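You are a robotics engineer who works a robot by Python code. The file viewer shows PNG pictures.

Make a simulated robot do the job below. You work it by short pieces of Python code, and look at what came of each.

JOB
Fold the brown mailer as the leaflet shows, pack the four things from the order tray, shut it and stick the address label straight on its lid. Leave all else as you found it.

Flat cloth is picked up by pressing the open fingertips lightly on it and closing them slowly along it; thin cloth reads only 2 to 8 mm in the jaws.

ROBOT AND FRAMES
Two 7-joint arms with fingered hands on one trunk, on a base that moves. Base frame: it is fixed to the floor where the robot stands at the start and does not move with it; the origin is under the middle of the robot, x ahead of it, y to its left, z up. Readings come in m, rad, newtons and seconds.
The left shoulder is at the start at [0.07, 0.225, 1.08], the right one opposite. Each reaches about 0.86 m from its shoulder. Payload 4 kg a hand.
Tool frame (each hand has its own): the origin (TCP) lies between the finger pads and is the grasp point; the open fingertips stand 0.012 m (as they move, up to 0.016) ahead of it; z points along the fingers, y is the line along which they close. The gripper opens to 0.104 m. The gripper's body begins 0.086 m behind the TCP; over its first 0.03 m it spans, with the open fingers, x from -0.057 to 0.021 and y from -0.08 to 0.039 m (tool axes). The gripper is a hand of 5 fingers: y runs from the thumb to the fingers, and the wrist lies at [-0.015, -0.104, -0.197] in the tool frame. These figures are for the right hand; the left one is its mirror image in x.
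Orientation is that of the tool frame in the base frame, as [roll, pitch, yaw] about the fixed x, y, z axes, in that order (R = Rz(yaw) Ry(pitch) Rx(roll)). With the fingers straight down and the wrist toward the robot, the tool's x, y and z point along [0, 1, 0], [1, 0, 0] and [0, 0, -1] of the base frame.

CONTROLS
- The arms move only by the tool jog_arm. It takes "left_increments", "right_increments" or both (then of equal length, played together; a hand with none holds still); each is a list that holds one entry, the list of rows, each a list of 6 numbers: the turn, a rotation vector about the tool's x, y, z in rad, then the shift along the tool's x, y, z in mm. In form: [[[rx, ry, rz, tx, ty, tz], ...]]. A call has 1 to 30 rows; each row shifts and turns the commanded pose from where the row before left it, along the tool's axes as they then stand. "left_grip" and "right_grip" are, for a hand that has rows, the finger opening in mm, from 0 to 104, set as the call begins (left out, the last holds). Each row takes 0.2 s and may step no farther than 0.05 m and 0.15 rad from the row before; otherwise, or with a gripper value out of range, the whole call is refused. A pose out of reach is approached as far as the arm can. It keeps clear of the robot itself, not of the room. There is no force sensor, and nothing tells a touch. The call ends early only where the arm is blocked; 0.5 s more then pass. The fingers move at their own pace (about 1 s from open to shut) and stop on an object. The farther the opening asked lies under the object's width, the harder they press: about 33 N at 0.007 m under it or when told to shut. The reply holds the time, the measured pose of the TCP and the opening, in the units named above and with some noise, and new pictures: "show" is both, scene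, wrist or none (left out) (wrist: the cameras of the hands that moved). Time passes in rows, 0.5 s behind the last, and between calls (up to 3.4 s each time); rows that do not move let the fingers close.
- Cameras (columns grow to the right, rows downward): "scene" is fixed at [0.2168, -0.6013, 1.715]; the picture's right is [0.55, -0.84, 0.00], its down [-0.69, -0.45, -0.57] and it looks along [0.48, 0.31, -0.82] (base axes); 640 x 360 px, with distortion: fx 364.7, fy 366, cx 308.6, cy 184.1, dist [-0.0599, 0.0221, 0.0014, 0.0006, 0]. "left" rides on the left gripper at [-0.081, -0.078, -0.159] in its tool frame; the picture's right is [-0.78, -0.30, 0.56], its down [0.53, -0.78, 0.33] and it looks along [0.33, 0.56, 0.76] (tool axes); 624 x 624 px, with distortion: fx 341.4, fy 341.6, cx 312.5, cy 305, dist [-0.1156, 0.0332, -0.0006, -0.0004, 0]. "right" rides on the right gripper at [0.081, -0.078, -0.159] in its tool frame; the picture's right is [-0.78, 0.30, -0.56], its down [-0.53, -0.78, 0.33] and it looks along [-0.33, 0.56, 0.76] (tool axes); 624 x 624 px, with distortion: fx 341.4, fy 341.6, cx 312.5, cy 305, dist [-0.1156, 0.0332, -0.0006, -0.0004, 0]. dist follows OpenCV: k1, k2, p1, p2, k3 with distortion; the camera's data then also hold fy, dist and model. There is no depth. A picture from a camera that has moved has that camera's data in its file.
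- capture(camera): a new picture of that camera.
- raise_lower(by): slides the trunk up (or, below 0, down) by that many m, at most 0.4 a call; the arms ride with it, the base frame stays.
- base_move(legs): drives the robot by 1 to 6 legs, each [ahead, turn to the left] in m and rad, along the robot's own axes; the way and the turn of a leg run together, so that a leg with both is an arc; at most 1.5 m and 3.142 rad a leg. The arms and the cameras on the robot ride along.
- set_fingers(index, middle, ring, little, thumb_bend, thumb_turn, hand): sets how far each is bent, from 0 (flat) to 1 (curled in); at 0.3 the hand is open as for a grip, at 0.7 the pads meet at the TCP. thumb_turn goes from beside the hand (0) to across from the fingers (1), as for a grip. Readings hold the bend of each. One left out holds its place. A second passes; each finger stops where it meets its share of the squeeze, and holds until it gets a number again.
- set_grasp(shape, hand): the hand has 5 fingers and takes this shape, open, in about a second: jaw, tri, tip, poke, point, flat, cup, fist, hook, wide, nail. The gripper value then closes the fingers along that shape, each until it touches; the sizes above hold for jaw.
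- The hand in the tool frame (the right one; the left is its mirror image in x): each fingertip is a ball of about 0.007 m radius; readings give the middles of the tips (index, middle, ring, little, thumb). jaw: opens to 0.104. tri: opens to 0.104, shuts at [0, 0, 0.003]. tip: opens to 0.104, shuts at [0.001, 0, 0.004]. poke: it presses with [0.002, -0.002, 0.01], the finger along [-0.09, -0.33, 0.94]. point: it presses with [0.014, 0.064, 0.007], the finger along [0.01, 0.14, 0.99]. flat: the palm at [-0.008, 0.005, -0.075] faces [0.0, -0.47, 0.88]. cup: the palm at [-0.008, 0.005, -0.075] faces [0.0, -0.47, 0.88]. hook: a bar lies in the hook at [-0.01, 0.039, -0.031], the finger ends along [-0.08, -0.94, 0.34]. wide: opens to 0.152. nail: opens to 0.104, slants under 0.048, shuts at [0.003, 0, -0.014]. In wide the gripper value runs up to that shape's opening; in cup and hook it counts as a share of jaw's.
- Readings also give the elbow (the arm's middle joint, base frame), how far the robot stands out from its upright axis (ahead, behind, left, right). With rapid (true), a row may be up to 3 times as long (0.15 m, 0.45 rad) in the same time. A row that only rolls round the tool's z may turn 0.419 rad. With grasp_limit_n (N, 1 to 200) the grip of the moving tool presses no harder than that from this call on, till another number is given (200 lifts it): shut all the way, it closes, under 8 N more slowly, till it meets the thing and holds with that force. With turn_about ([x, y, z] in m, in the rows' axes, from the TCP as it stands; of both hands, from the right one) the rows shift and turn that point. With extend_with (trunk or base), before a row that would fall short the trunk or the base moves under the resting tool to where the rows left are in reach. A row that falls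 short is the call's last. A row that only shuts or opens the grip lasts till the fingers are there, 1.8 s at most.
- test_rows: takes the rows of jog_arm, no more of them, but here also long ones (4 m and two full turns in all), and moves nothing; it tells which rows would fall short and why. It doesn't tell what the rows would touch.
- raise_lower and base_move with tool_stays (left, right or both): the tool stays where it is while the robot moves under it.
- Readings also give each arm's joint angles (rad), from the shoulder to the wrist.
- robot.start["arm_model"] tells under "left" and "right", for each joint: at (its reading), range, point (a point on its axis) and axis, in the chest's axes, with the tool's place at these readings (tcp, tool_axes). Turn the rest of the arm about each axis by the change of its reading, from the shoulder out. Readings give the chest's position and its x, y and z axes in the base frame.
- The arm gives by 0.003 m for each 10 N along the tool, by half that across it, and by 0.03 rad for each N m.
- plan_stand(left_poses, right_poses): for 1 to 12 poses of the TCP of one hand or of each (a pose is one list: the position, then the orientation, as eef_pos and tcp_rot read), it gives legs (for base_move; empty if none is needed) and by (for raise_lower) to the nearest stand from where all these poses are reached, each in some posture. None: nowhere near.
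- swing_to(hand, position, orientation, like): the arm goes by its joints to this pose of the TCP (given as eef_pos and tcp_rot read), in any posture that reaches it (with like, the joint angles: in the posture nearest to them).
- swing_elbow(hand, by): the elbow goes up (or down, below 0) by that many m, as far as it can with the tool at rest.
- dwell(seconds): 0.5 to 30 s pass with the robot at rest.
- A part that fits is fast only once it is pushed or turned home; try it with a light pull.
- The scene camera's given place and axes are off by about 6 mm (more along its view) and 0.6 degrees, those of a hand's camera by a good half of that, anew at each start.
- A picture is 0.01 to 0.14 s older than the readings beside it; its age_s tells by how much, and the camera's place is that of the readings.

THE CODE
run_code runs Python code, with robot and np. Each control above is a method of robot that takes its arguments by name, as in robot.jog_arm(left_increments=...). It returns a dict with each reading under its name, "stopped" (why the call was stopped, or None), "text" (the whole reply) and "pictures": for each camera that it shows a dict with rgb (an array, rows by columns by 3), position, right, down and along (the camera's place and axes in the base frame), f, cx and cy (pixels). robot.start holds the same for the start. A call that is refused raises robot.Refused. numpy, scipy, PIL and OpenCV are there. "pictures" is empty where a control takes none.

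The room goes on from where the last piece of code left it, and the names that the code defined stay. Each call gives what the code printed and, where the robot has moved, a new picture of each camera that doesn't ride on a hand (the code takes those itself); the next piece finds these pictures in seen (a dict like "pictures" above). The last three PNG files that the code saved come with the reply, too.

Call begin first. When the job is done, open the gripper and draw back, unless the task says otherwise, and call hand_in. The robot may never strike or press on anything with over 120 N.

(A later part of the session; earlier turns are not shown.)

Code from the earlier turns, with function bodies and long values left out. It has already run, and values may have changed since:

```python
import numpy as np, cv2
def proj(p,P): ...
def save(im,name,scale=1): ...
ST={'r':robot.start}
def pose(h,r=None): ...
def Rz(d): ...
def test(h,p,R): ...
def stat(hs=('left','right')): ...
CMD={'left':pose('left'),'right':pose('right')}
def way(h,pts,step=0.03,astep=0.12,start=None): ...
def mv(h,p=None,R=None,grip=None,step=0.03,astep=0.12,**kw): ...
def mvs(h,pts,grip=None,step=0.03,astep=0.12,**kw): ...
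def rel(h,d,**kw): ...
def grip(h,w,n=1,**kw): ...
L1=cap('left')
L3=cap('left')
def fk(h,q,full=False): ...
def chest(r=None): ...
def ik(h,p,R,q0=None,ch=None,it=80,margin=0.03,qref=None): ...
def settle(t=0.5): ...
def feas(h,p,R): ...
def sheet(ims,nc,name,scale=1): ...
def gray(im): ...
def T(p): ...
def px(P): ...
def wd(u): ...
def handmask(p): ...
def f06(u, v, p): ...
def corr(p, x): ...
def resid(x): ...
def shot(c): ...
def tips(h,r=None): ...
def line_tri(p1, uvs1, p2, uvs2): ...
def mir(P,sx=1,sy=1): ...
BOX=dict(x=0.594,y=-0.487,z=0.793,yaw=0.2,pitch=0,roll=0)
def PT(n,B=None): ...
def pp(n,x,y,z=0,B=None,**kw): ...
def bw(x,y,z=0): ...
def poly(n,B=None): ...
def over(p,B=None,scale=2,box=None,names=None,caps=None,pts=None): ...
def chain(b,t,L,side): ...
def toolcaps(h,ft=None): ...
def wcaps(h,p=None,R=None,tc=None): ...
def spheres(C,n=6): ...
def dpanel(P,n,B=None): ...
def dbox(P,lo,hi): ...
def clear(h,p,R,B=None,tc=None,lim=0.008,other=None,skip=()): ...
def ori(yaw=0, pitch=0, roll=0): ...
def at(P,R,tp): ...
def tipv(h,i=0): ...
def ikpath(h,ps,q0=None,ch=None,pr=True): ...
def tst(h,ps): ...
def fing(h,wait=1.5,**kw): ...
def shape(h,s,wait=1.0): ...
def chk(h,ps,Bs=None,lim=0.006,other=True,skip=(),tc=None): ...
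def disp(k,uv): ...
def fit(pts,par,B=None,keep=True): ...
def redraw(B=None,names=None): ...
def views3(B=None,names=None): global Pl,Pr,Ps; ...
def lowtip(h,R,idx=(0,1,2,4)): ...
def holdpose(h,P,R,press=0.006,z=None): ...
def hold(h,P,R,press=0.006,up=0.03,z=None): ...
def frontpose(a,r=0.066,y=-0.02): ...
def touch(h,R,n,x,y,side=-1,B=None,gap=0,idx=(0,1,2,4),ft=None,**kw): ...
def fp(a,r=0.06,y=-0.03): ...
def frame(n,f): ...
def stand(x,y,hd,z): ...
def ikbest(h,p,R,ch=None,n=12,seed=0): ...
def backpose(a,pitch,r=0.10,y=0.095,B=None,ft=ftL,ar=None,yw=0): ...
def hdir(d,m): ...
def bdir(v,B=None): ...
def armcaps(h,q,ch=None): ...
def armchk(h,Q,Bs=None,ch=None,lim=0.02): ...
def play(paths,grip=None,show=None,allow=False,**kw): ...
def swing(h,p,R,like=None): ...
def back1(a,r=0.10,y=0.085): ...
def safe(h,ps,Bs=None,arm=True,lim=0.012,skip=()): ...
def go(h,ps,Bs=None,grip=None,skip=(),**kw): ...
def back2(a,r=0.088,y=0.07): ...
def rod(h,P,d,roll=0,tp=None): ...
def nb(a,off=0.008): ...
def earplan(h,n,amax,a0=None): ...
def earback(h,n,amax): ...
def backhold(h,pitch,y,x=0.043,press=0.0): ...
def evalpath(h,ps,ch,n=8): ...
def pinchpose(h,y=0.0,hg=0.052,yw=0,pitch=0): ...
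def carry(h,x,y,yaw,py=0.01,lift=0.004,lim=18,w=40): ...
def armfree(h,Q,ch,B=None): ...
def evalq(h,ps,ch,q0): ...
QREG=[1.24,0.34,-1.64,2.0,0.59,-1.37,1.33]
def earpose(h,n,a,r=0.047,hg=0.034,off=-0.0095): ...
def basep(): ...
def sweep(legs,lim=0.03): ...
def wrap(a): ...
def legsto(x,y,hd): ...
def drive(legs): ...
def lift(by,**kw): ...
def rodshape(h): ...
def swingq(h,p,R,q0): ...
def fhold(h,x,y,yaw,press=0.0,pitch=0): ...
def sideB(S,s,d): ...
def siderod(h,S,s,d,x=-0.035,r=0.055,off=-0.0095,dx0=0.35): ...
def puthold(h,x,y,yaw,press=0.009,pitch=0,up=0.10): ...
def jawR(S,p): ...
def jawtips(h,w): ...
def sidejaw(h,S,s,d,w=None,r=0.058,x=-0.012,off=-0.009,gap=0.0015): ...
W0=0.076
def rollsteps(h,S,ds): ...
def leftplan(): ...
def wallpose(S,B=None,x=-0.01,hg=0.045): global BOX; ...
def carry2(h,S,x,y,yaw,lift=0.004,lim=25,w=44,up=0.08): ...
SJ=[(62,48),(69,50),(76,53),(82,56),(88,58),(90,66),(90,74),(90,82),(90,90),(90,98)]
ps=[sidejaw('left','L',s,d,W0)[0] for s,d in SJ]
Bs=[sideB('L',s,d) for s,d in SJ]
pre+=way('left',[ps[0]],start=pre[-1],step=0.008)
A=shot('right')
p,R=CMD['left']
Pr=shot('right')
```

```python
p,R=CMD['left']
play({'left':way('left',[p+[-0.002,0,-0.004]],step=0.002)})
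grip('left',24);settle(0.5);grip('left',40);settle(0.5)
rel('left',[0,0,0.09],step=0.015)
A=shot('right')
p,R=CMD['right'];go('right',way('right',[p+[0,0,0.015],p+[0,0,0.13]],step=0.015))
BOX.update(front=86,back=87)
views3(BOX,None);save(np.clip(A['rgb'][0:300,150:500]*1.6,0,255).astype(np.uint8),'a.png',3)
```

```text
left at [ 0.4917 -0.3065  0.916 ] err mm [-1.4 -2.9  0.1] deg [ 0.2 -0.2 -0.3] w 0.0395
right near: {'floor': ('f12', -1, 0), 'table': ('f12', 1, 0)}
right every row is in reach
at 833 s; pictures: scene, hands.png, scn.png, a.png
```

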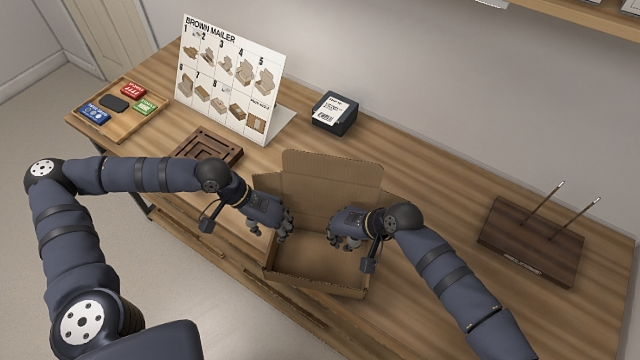

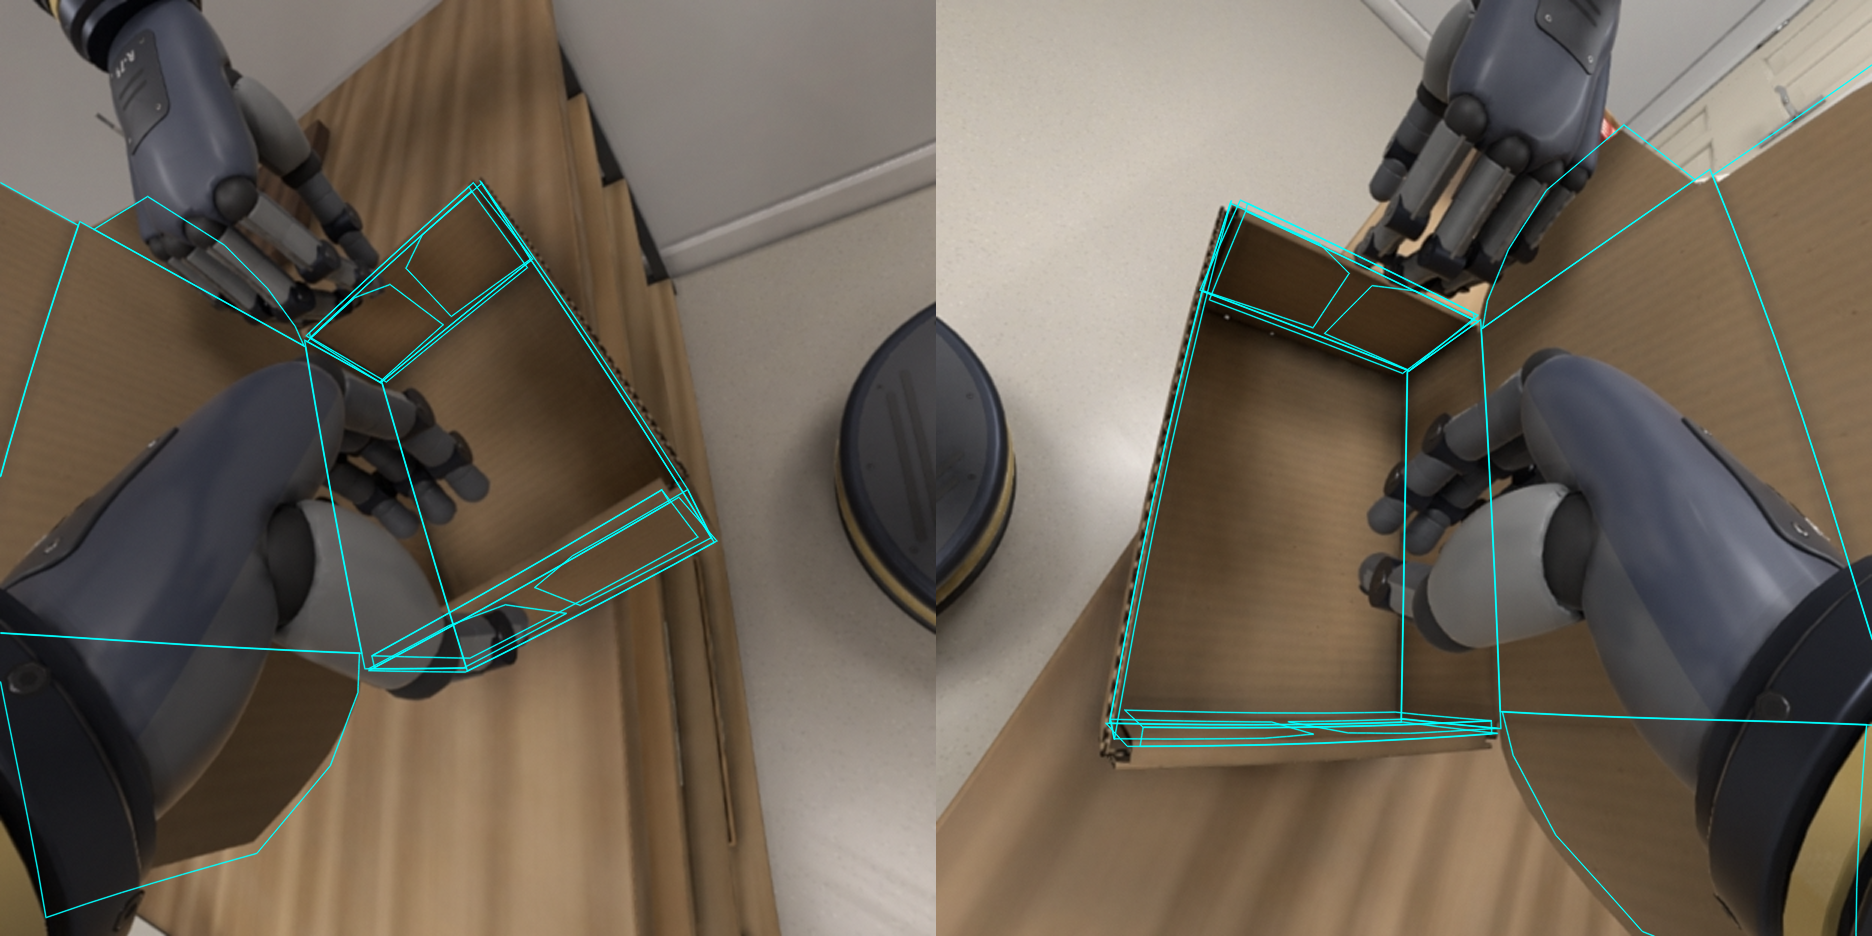

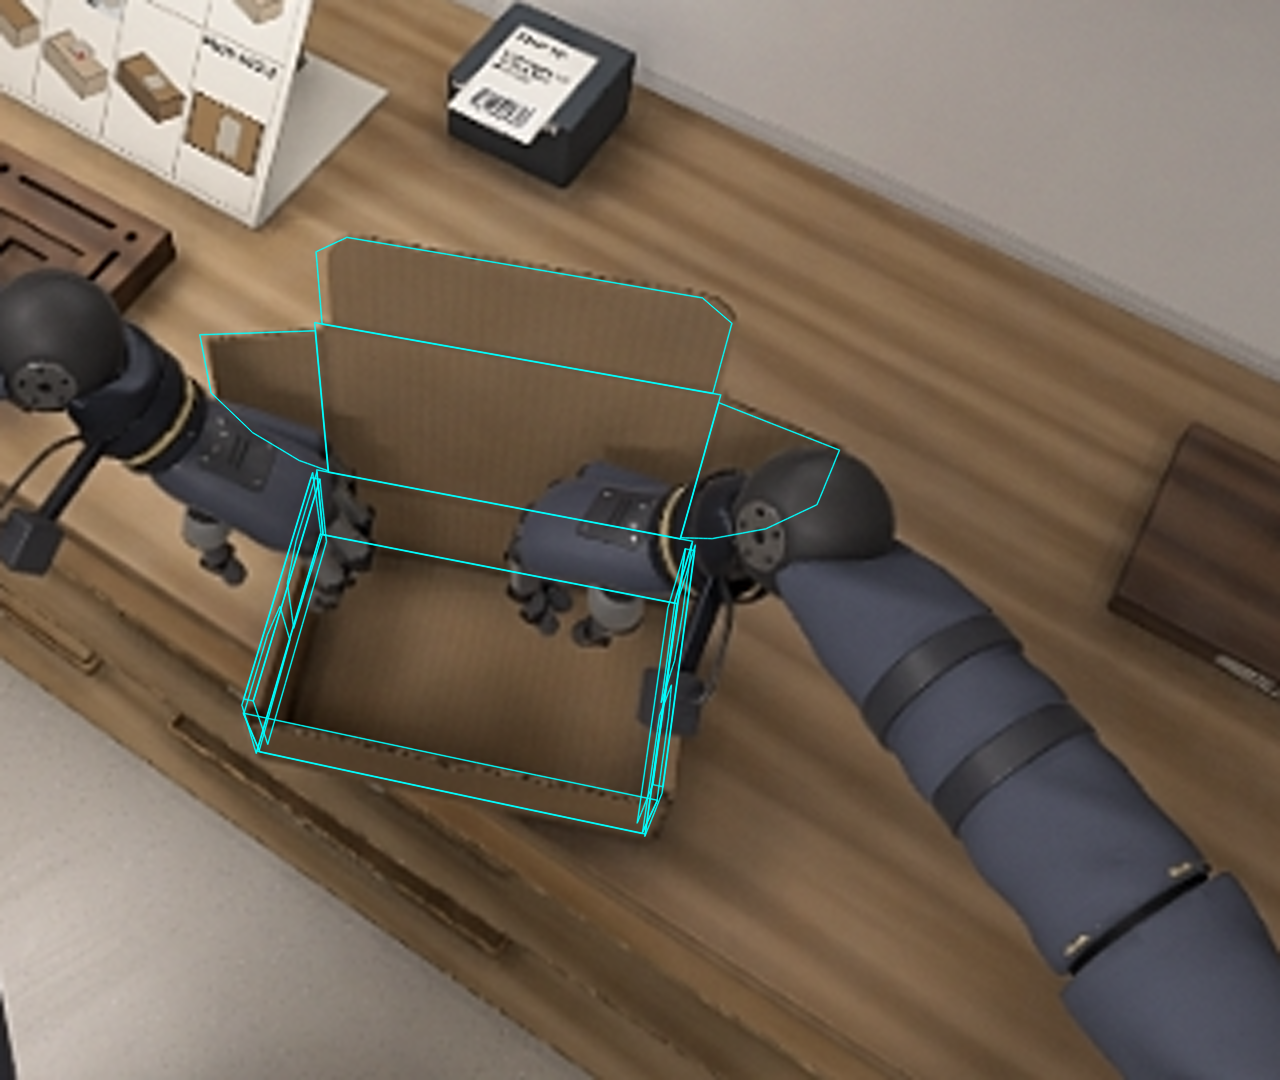

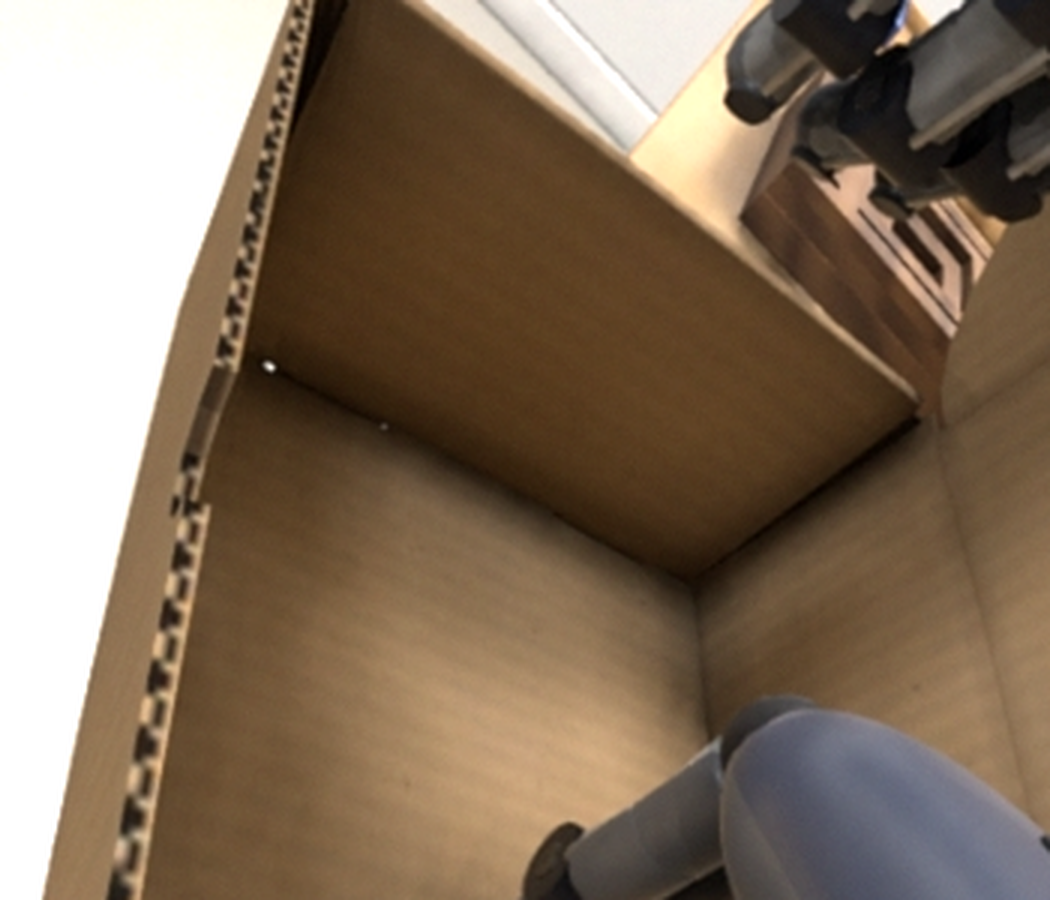

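```python
pics={k:v for k,v in globals().items() if isinstance(v,dict) and 'rgb' in v}
for k,v in pics.items():
    try:
        uv=proj(v,np.array([0.855,0.16,0.92]));print(k,np.round(v['position'],2),np.round(uv),round(float(np.linalg.norm(np.array(v['position'])-[0.855,0.16,0.92])),2))
    except Exception as e: print(k,e)
import os;print(os.listdir('.'))
```

```text
S [ 0.22 -0.6   1.72] [222.  84.] 1.27
L [ 0.45 -0.07  1.18] [208. 231.] 0.53
Rr [ 0.3  -0.4   1.21] [-143. -362.] 0.84
L1 [0.58 0.17 1.1 ] [335. 238.] 0.33
L2 [0.61 0.26 1.06] [552. 184.] 0.3
L3 [0.55 0.42 1.2 ] [ 824. -351.] 0.49
R3 [ 0.53 -0.51  1.29] [ -774. -1048.] 0.83
S3 [ 0.22 -0.6   1.72] [222.  84.] 1.27
S4 [ 0.22 -0.6   1.72] [222.  84.] 1.27
S5 [ 0.22 -0.6   1.72] [222.  84.] 1.27
pr [ 0.51 -0.29  1.14] [ 19. 977.] 0.61
S5c [ 0.21 -0.6   1.71] [221.  80.] 1.27
Pl [ 0.39 -0.26  1.07] [-281. 1380.] 0.64
Pr [ 0.48 -0.55  1.08] [521. 161.] 0.82
Ps [ 0.21 -0.6   1.71] [221.  80.] 1.27
P90 [ 0.47 -0.44  0.96] [  4269248. -11339660.] 0.72
A [ 0.49 -0.54  0.96] [584. 120.] 0.8
L1c [0.58 0.17 1.1 ] [335. 234.] 0.32
L2c [0.62 0.26 1.06] [557. 179.] 0.3
Lc [ 0.45 -0.07  1.17] [207. 228.] 0.53
Pr1 [ 0.5  -0.44  0.96] [ -620. -1587.] 0.7
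P1_ [ 0.47 -0.54  0.96] [-261.  603.] 0.8
A2 [ 0.45 -0.36  0.96] [-1332.  2881.] 0.66
['now.json', '.link', '.new', 'a.png', '.mark', 'c.png', 'scene.png', '.shown', 'hands.png', 'printed.txt', 'c1.png', 'left.png', 'scn.png', 'pics', 'b.png', 'right.png']
at 833 s; pictures: none, as the robot has not moved
```

```python
save(L1['rgb'][40:400,120:560],'a.png',3.5);save(L3['rgb'],'b.png',1.6)
```

```text
at 833 s; pictures: a.png, b.png
```

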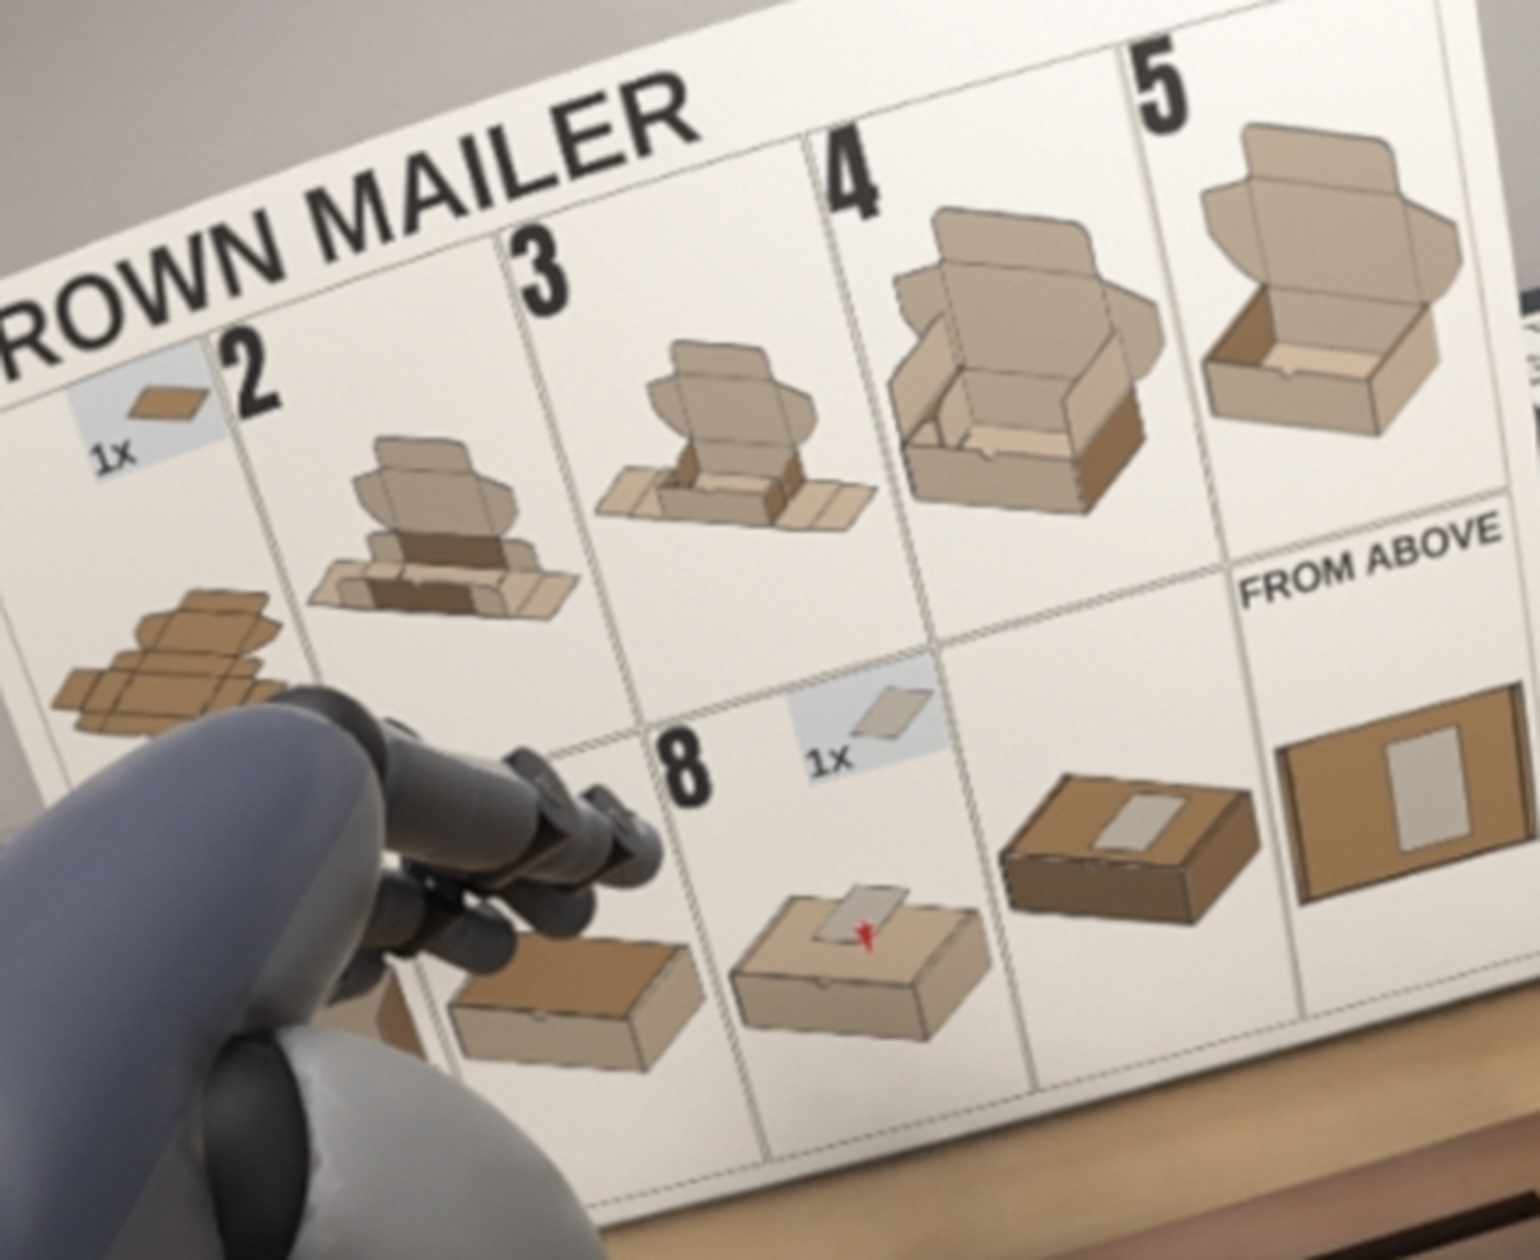

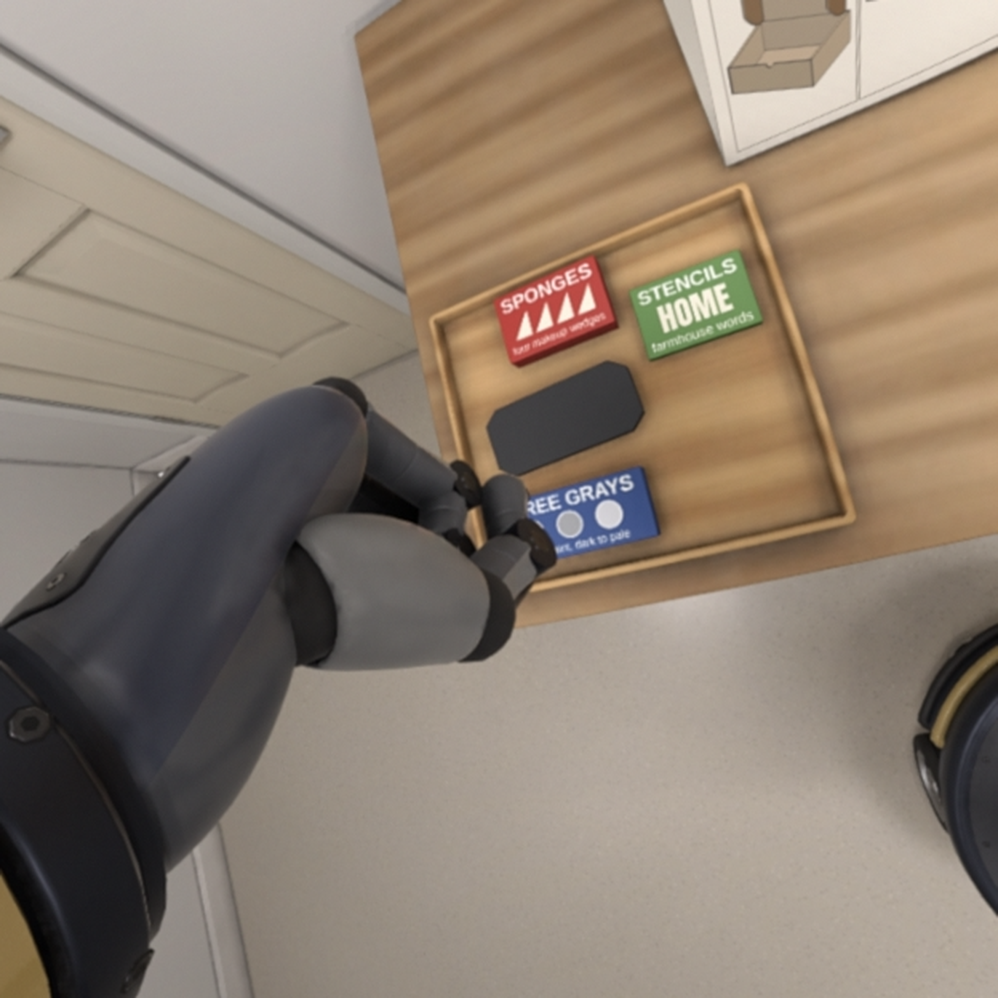

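```python
fit([('h',(1222,207),'front',(-0.1645,0.1255)),('h',(1104,752),'front',(-0.1645,-0.1255)),('h',(1627,128),'wL',(0.291,0.191)),('h',(483,182),'front',(-0.1645,-0.1255)),('h',(690,480),'front',(-0.1645,0.1255)),('s',(206,336),'wL',(0.291,0.191)),('s',(672,800),'front',(-0.1645,-0.1255))],['x','y','yaw','front','back'],BOX,True)
def fwdR(p,yw=0):
    p=np.radians(p);z=Rz(yw)@bdir([np.sin(p),0,-np.cos(p)]);y=Rz(yw)@bdir([np.cos(p),0,np.sin(p)])
    return np.array([np.cross(y,z),y,z]).T
def tuckB(t,l): return dict(BOX,tuck=t,lid=l)
def tuckpinch(t,l,hp,y=-0.03,r=0.058):
    R=fwdR(hp);return at(pp('tuck',0.3225+r,y,0,tuckB(t,l)),R,[0,0,0.003]),R
TK=np.array([(0,0.5,0),(2,2,9),(5,3,18),(15,3,31),(40,0,49),(70,-5,65),(100,-9,76)])
def tkpath(n=26):
    s=np.interp(np.linspace(0,6,n)**1.0,range(7),range(7));return [tuple(np.interp(u,range(7),TK[:,k]) for k in range(3)) for u in s]
TP=tkpath();ps=[tuckpinch(*v) for v in TP];Bs=[tuckB(*v[:2]) for v in TP]
for q0 in (QREG,[1.6,0.16,-2.0,1.9,-2.2,1.6,-0.8],ST['r']['right_joint angles']):
    o=evalq('right',ps[::3],chest(),q0);print(o and (np.round(o[:4],2),np.round(o[4][0],2),np.round(o[4][-1],2)))
hl=fhold('left',0.0,0.045,-75)
chk('right',ps,Bs,lim=0.02,other=False,skip=('tuck',))
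def capdist(C1,C2):
    P,r,_=spheres(C1,8);Q,s,_=spheres(C2,8);return float((np.linalg.norm(P[:,None]-Q[None],axis=2)-r[:,None]-s[None]).min())
print(min(capdist(wcaps('right',*p),wcaps('left',*hl)) for p in ps))
```

```text
{'x': 0.5692, 'y': -0.4097, 'yaw': 21.1, 'front': 70.7, 'back': 91.8} res [0.8 1.1 0.9 1.1 1.2 0.6 2.9]
Traceback (most recent call last):
  File "code129", line 13, in <module>
    o=evalq('right',ps[::3],chest(),q0);print(o and (np.round(o[:4],2),np.round(o[4][0],2),np.round(o[4][-1],2)))
  File "code92", line 8, in evalq
    q,e,_=ik(h,*ps[0],np.array(q0,float),ch)
          ~~^^^^^^^^^^^^^^^^^^^^^^^^^^^^^^^^
ValueError: setting an array element with a sequence. The requested array has an inhomogeneous shape after 2 dimensions. The detected shape was (2, 3) + inhomogeneous part.
at 833 s; pictures: none, as the robot has not moved
```

```python
BOX.update(x=0.5498,y=-0.4133,yaw=20.9,front=84.5,back=87)
fit([('h',(1222,207),'front',(-0.1645,0.1255)),('h',(1104,752),'front',(-0.1645,-0.1255)),('h',(1627,128),'wL',(0.291,0.191)),('h',(483,182),'front',(-0.1645,-0.1255)),('h',(690,480),'front',(-0.1645,0.1255)),('s',(206,336),'wL',(0.291,0.191)),('s',(672,800),'front',(-0.1645,-0.1255))],['x','y','yaw'],BOX,True)
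def tuckpinch(t,l,hp,y=-0.03,r=0.058):
    return at(pp('tuck',0.3225+r,y,0,tuckB(t,l)),fwdR(hp),[0,0,0.003])
ps=[tuckpinch(*v) for v in TP];Bs=[tuckB(*v[:2]) for v in TP]
for q0 in (QREG,[1.6,0.16,-2.0,1.9,-2.2,1.6,-0.8],ST['r']['right_joint angles']):
    o=evalq('right',ps[::3],chest(),q0);print(o and (np.round(o[:4],2),np.round(o[4][0],2),np.round(o[4][-1],2)))
hl=fhold('left',0.0,0.045,-75)
chk('right',ps,Bs,lim=0.02,other=False,skip=('tuck',))
def capdist(C1,C2):
    P,r,_=spheres(C1,8);Q,s,_=spheres(C2,8);return float((np.linalg.norm(P[:,None]-Q[None],axis=2)-r[:,None]-s[None]).min())
print(min(capdist(wcaps('right',*p),wcaps('left',*hl)) for p in ps))
```

```text
{'x': 0.5509, 'y': -0.4168, 'yaw': 20.9} res [3.8 0.6 1.7 4.7 3.2 0.3 2.6]
(array([0.37, 0.38, 0.55, 0.1 ]), array([ 1.72, -0.03, -1.29,  1.19,  1.17, -1.4 ,  0.75]), array([ 1.21,  0.29, -1.67,  1.9 , -0.8 , -1.22,  1.79]))
None
None
right near: {}
0.014363233910803568
at 833 s; pictures: none, as the robot has not moved
```

```python
YT=-0.045
P,R=tuckpinch(*TP[0],y=YT)
p,R_=CMD['right'];go('right',way('right',[p+[-0.08,-0.12,0.04]]))
lift(0.22)
swingq('right',P+bdir([-0.10,-0.06,0.06])+[0,0,0.22],R,[1.72,0,-1.29,1.3,1.17,-1.4,0.75])
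lift(-0.22)
grip('left',6,grasp_limit_n=200)
puthold('left',0.0,0.045,-75,up=0.11)
go('right',way('right',[P+[0,0,0.05]]),grip=40)
views3(BOX,None);stat()
```

```text
right near: {}
right every row is in reach
chest [ 0.048 -0.485  1.361] None
ik [ 1.78  0.3  -1.18  1.6   1.31 -1.58  0.8 ] 0.0
right swung, err [ 0.0002 -0.0001 -0.0007] [ 1.777  0.293 -1.164  1.595  1.302 -1.588  0.799]
chest [ 0.048 -0.485  1.14 ] None
left near: {'floor': ('t2', -8, 12), 'table': ('f02', -7, 12)}
left every row is in reach
left at [ 0.5265 -0.3679  0.8046] err mm [-0.8  0.3  8.5] deg [ 0.1 -0.3 -0.4] w 0.0085
right near: {}
right every row is in reach
right at [ 0.658  -0.4235  1.1429] err mm [ 2.   1.4 -1.8] deg [0.1 0.  0.2] w 0.0392
left [ 0.5282 -0.3713  0.8052] [ 3.135 -0.005  0.619] w 0.0052 q [ 0.218  0.422 -0.19   2.059 -2.353  1.532  2.791] elb [0.2422, -0.1474, 0.8482]
right [ 0.658  -0.4235  1.1429] [ 3.14  -0.003  1.938] w 0.0392 q [ 1.805 -0.042 -1.244  1.096  1.234 -1.445  0.658] elb [0.4122, -0.7166, 1.2193]
t 856.2 base [0.0473, -0.4844, -0.113] chest [0.0465, -0.4855, 1.1388]
at 856 s; pictures: scene, hands.png, scn.png
```

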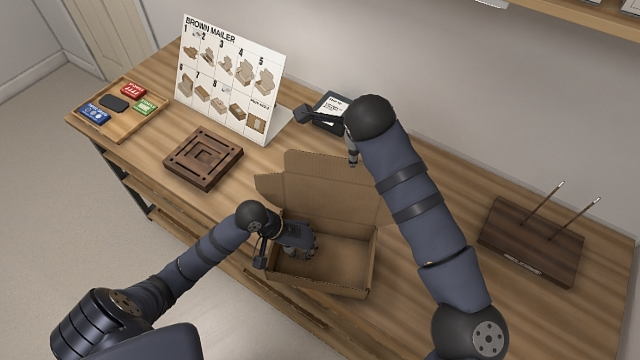

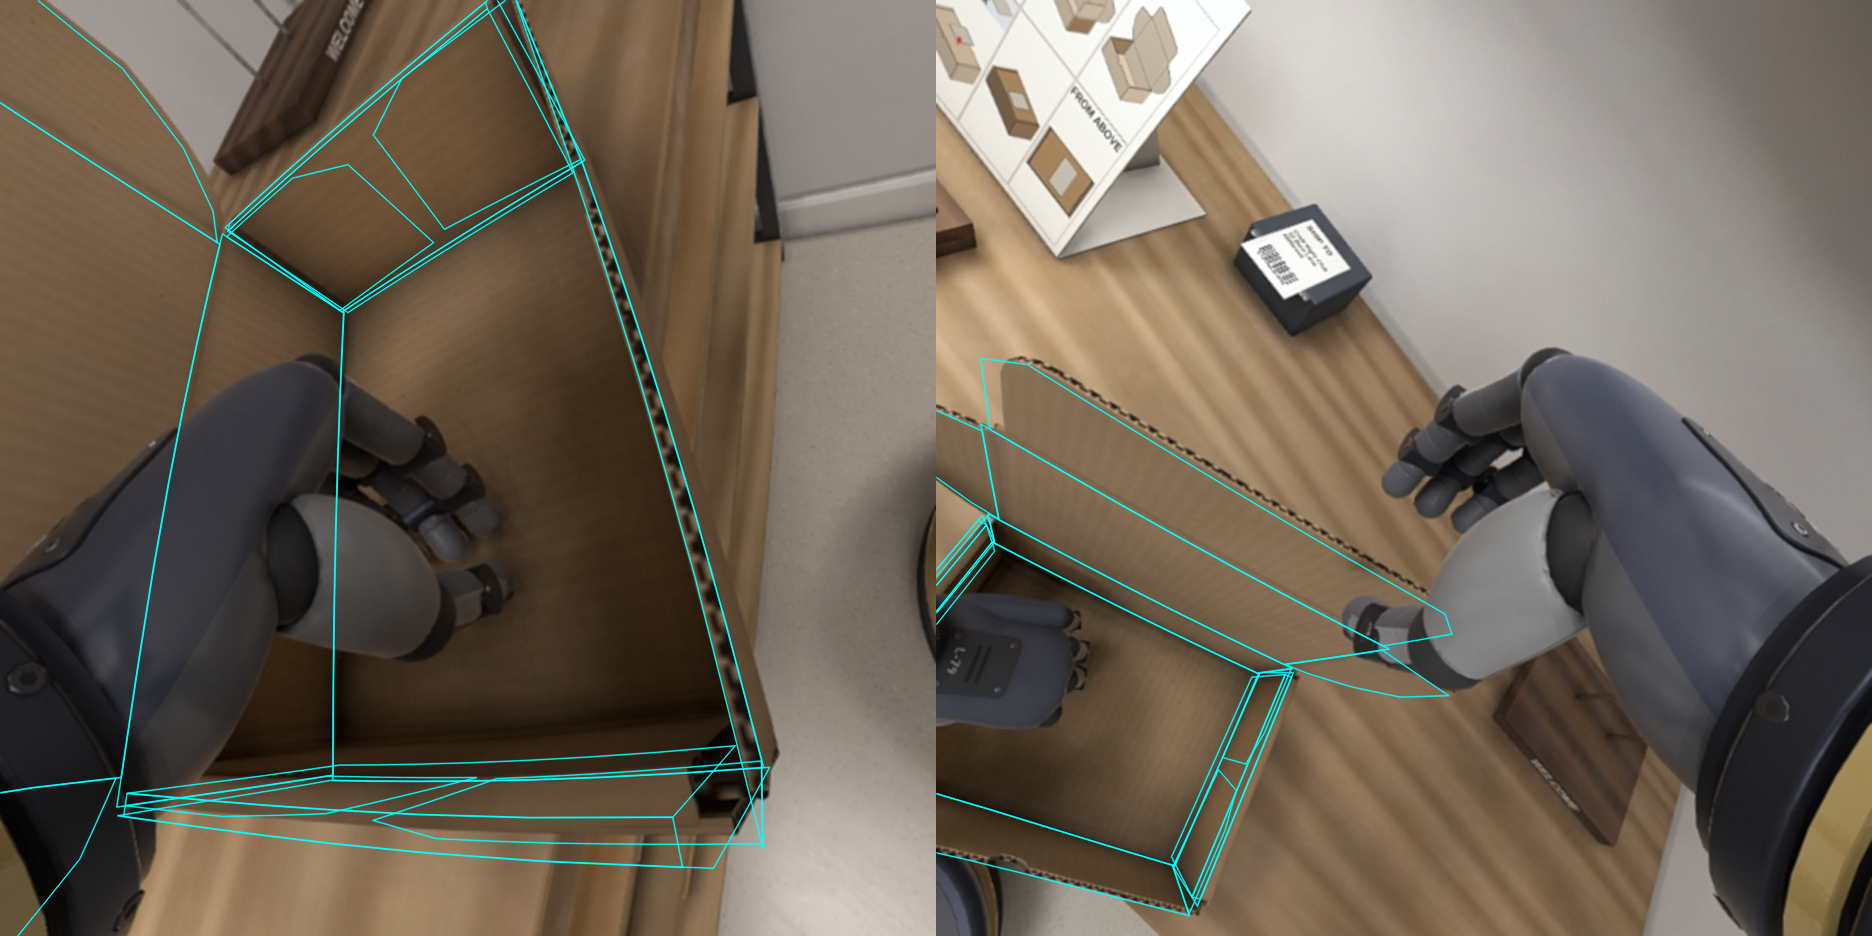

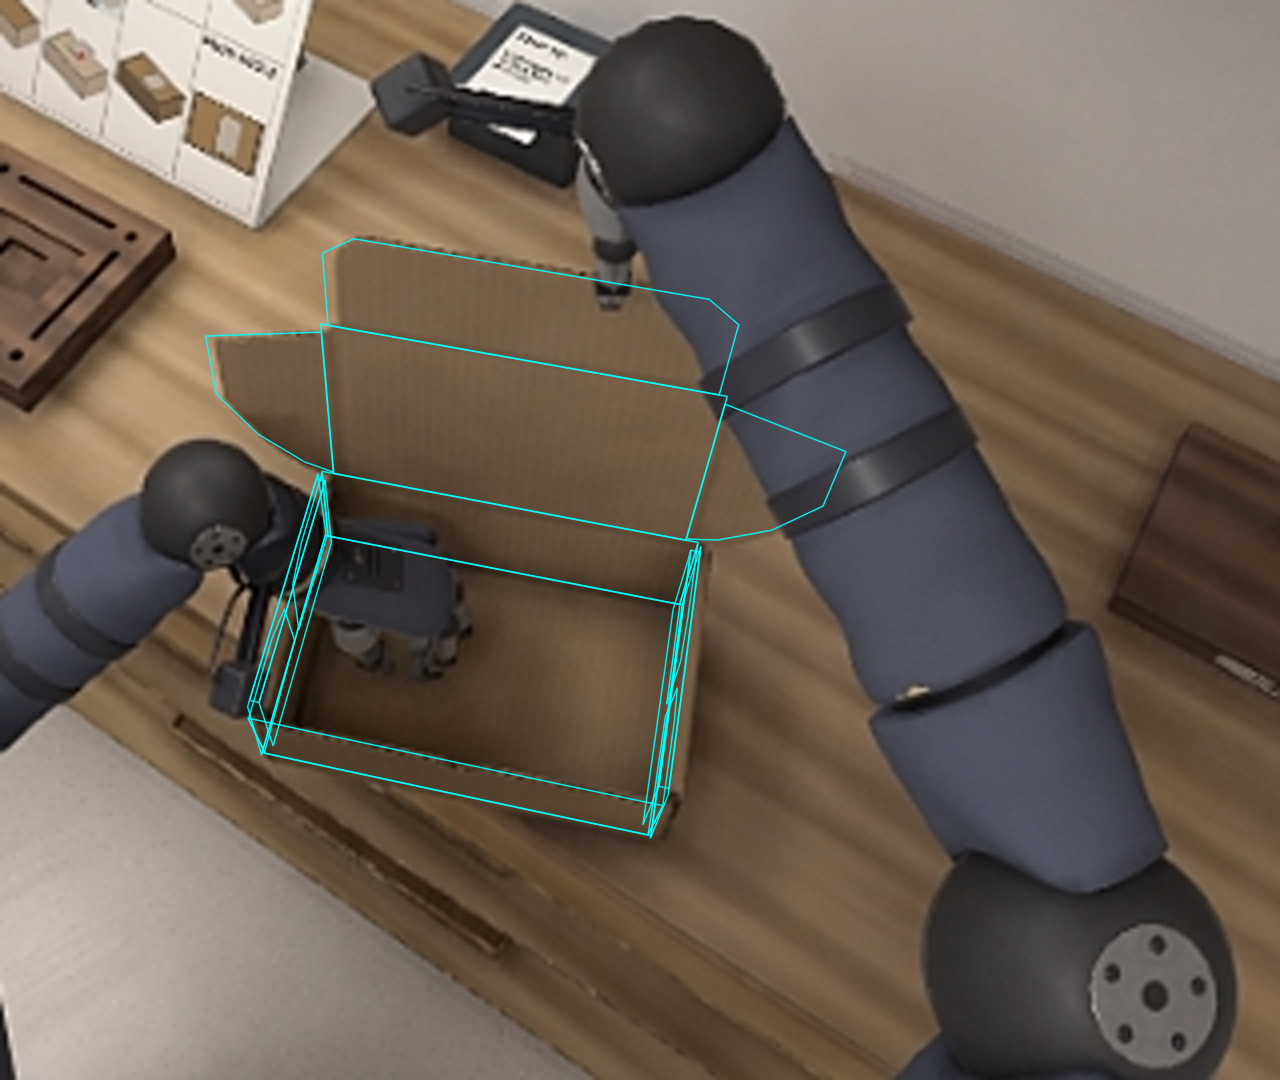

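```python
BOX.update(x=BOX['x']+0.002,y=BOX['y']-0.003)
ps=[tuckpinch(*v,y=YT) for v in TP];Bs=[tuckB(*v[:2]) for v in TP]
go('right',way('right',[ps[0]],step=0.015),skip=('tuck',))
grip('right',0,grasp_limit_n=16);settle(1.0);print(ST['r']['right_gripper_width'])
k=18;print(TP[k-1])
go('right',ps[1:k],Bs[1:k],skip=('tuck',));BOX.update(Bs[k-1])
views3(BOX,None);stat();print(ST['r']['right_fingertips'])
```

```text
right near: {}
right every row is in reach
right at [ 0.6568 -0.4291  1.0907] err mm [-1.2 -1.2 -4. ] deg [ 0.1 -0.2  0. ] w 0.0392
0.0
(np.float64(42.400000000000006), np.float64(-0.40000000000000036), np.float64(50.28))
right near: {}
right every row is in reach
right at [ 0.6188 -0.4418  1.0845] err mm [-2.8 -0.1  3.9] deg [-0.3 -0.3  0.6] w 0.0
left [ 0.5273 -0.3703  0.8043] [ 3.139 -0.004  0.621] w 0.006 q [ 0.211  0.421 -0.192  2.053 -2.358  1.524  2.784] elb [0.2401, -0.1474, 0.8552]
right [ 0.6188 -0.4418  1.0845] [2.262 0.007 1.946] w 0.0 q [ 1.47   0.347 -1.52   2.011 -0.002 -1.176  1.484] elb [0.3962, -0.8469, 1.1129]
t 864.1 base [0.0473, -0.4844, -0.113] chest [0.0446, -0.4867, 1.1441]
[[0.0072, 0.0033, 0.0039], [-0.0114, 0.0039, 0.0022], [-0.0283, 0.0036, -0.0007], [-0.0431, 0.0058, -0.0106], [0.0019, -0.009, 0.0027]]
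at 864 s; pictures: scene, hands.png, scn.png
```

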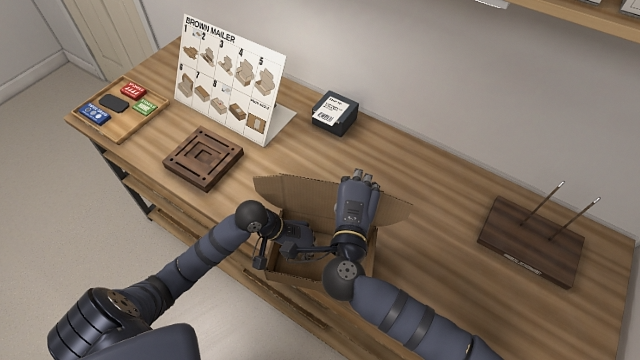

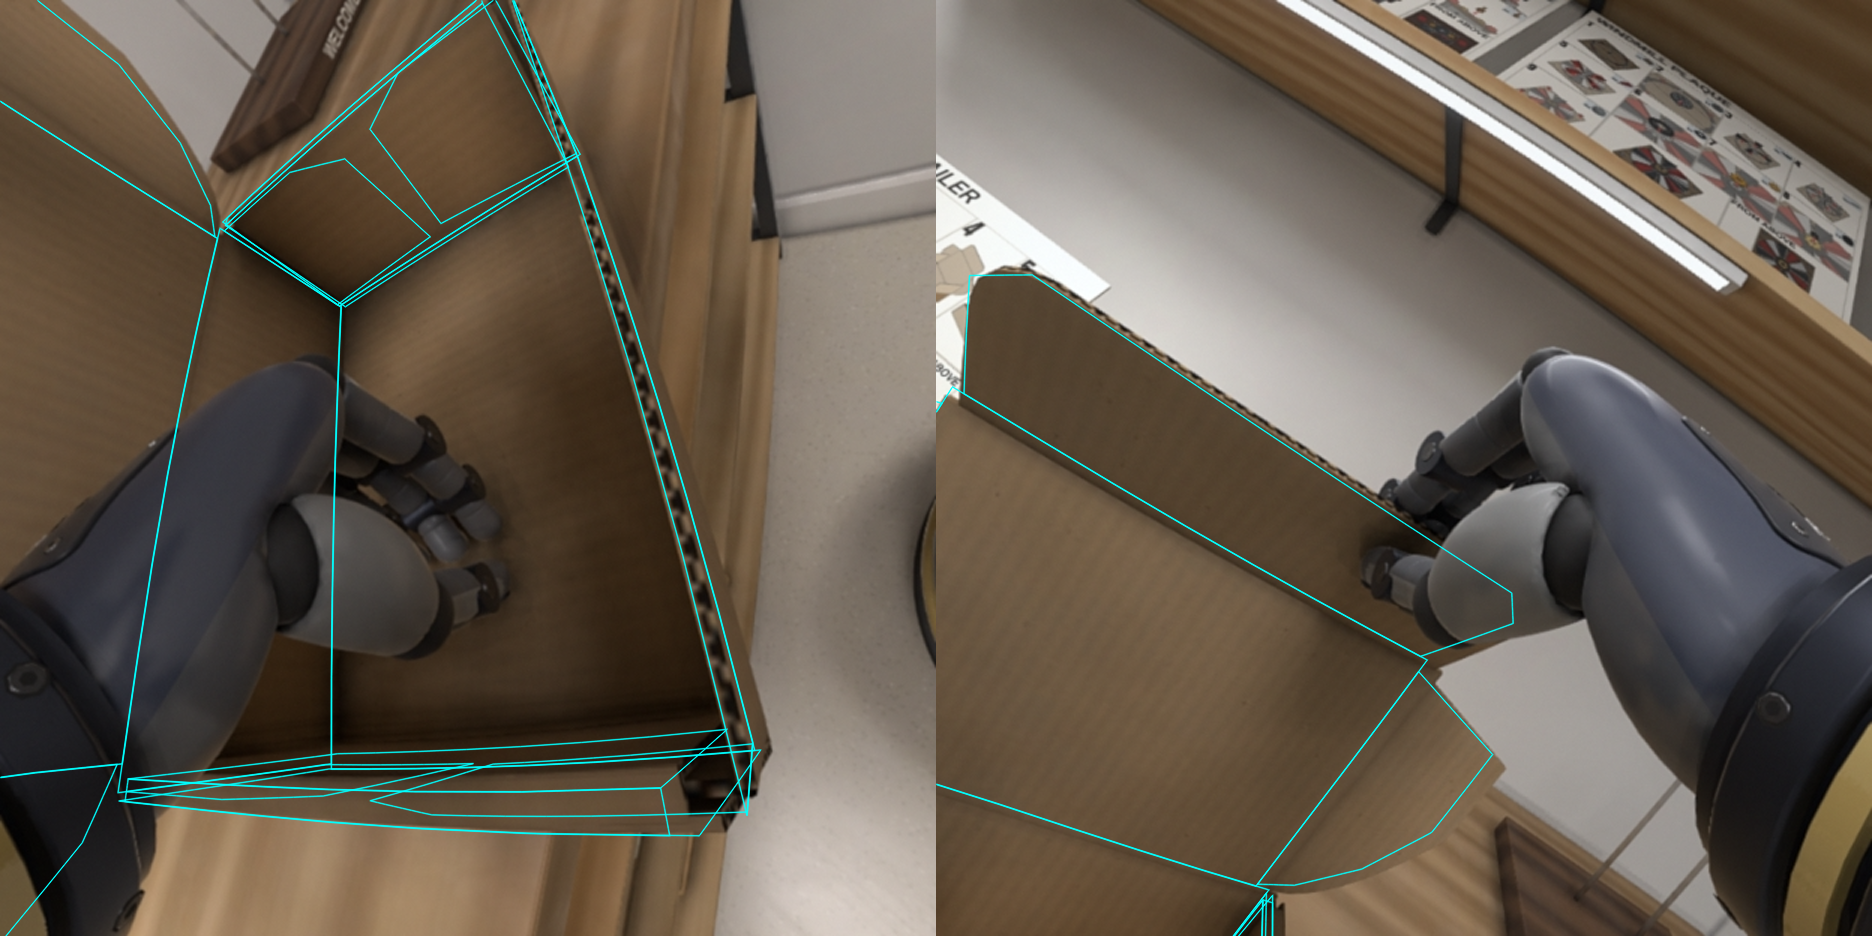

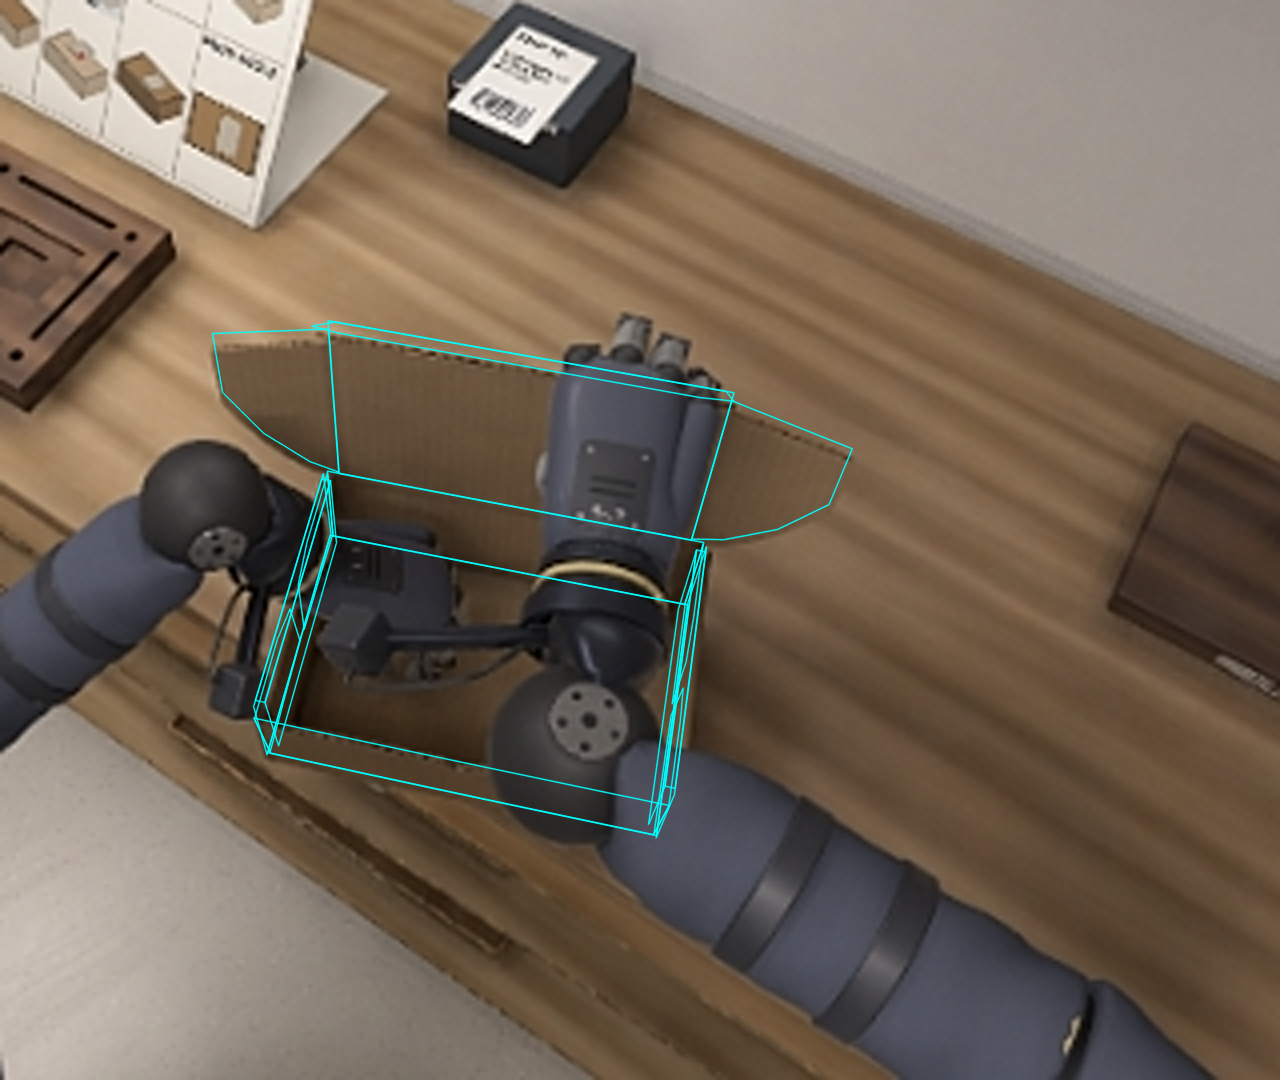

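```python
V=TP[k:]+[(106,-10,77),(112,-11,78)]
go('right',[tuckpinch(*v,y=YT) for v in V],[tuckB(*v[:2]) for v in V],skip=('tuck',));BOX.update(tuckB(112,-11))
A=shot('right');As=shot('scene');print(pose('right')[0]-CMD['right'][0])
V=[(104,-10,76),(96,-9,74),(88,-8,71),(80,-7,69),(75,-6,67)]
go('right',[tuckpinch(*v,y=YT) for v in V],[tuckB(*v[:2]) for v in V],skip=('tuck',));BOX.update(tuckB(75,-6))
grip('right',44,grasp_limit_n=200);settle(0.7)
p,R=CMD['right'];go('right',way('right',[p-R[:,2]*0.06],step=0.015),skip=('tuck',))
views3(BOX,None);save(over(A,tuckB(112,-11),1.5),'a.png',1)
```

```text
right near: {}
right every row is in reach
right at [ 0.6263 -0.4393  1.0247] err mm [-2.2 -0.2  3. ] deg [ 0.1 -0.8  0.1] w 0.0
[-0.0022 -0.0002  0.003 ]
right near: {}
right every row is in reach
right near: {}
right every row is in reach
at 872 s; pictures: scene, hands.png, scn.png, a.png
```

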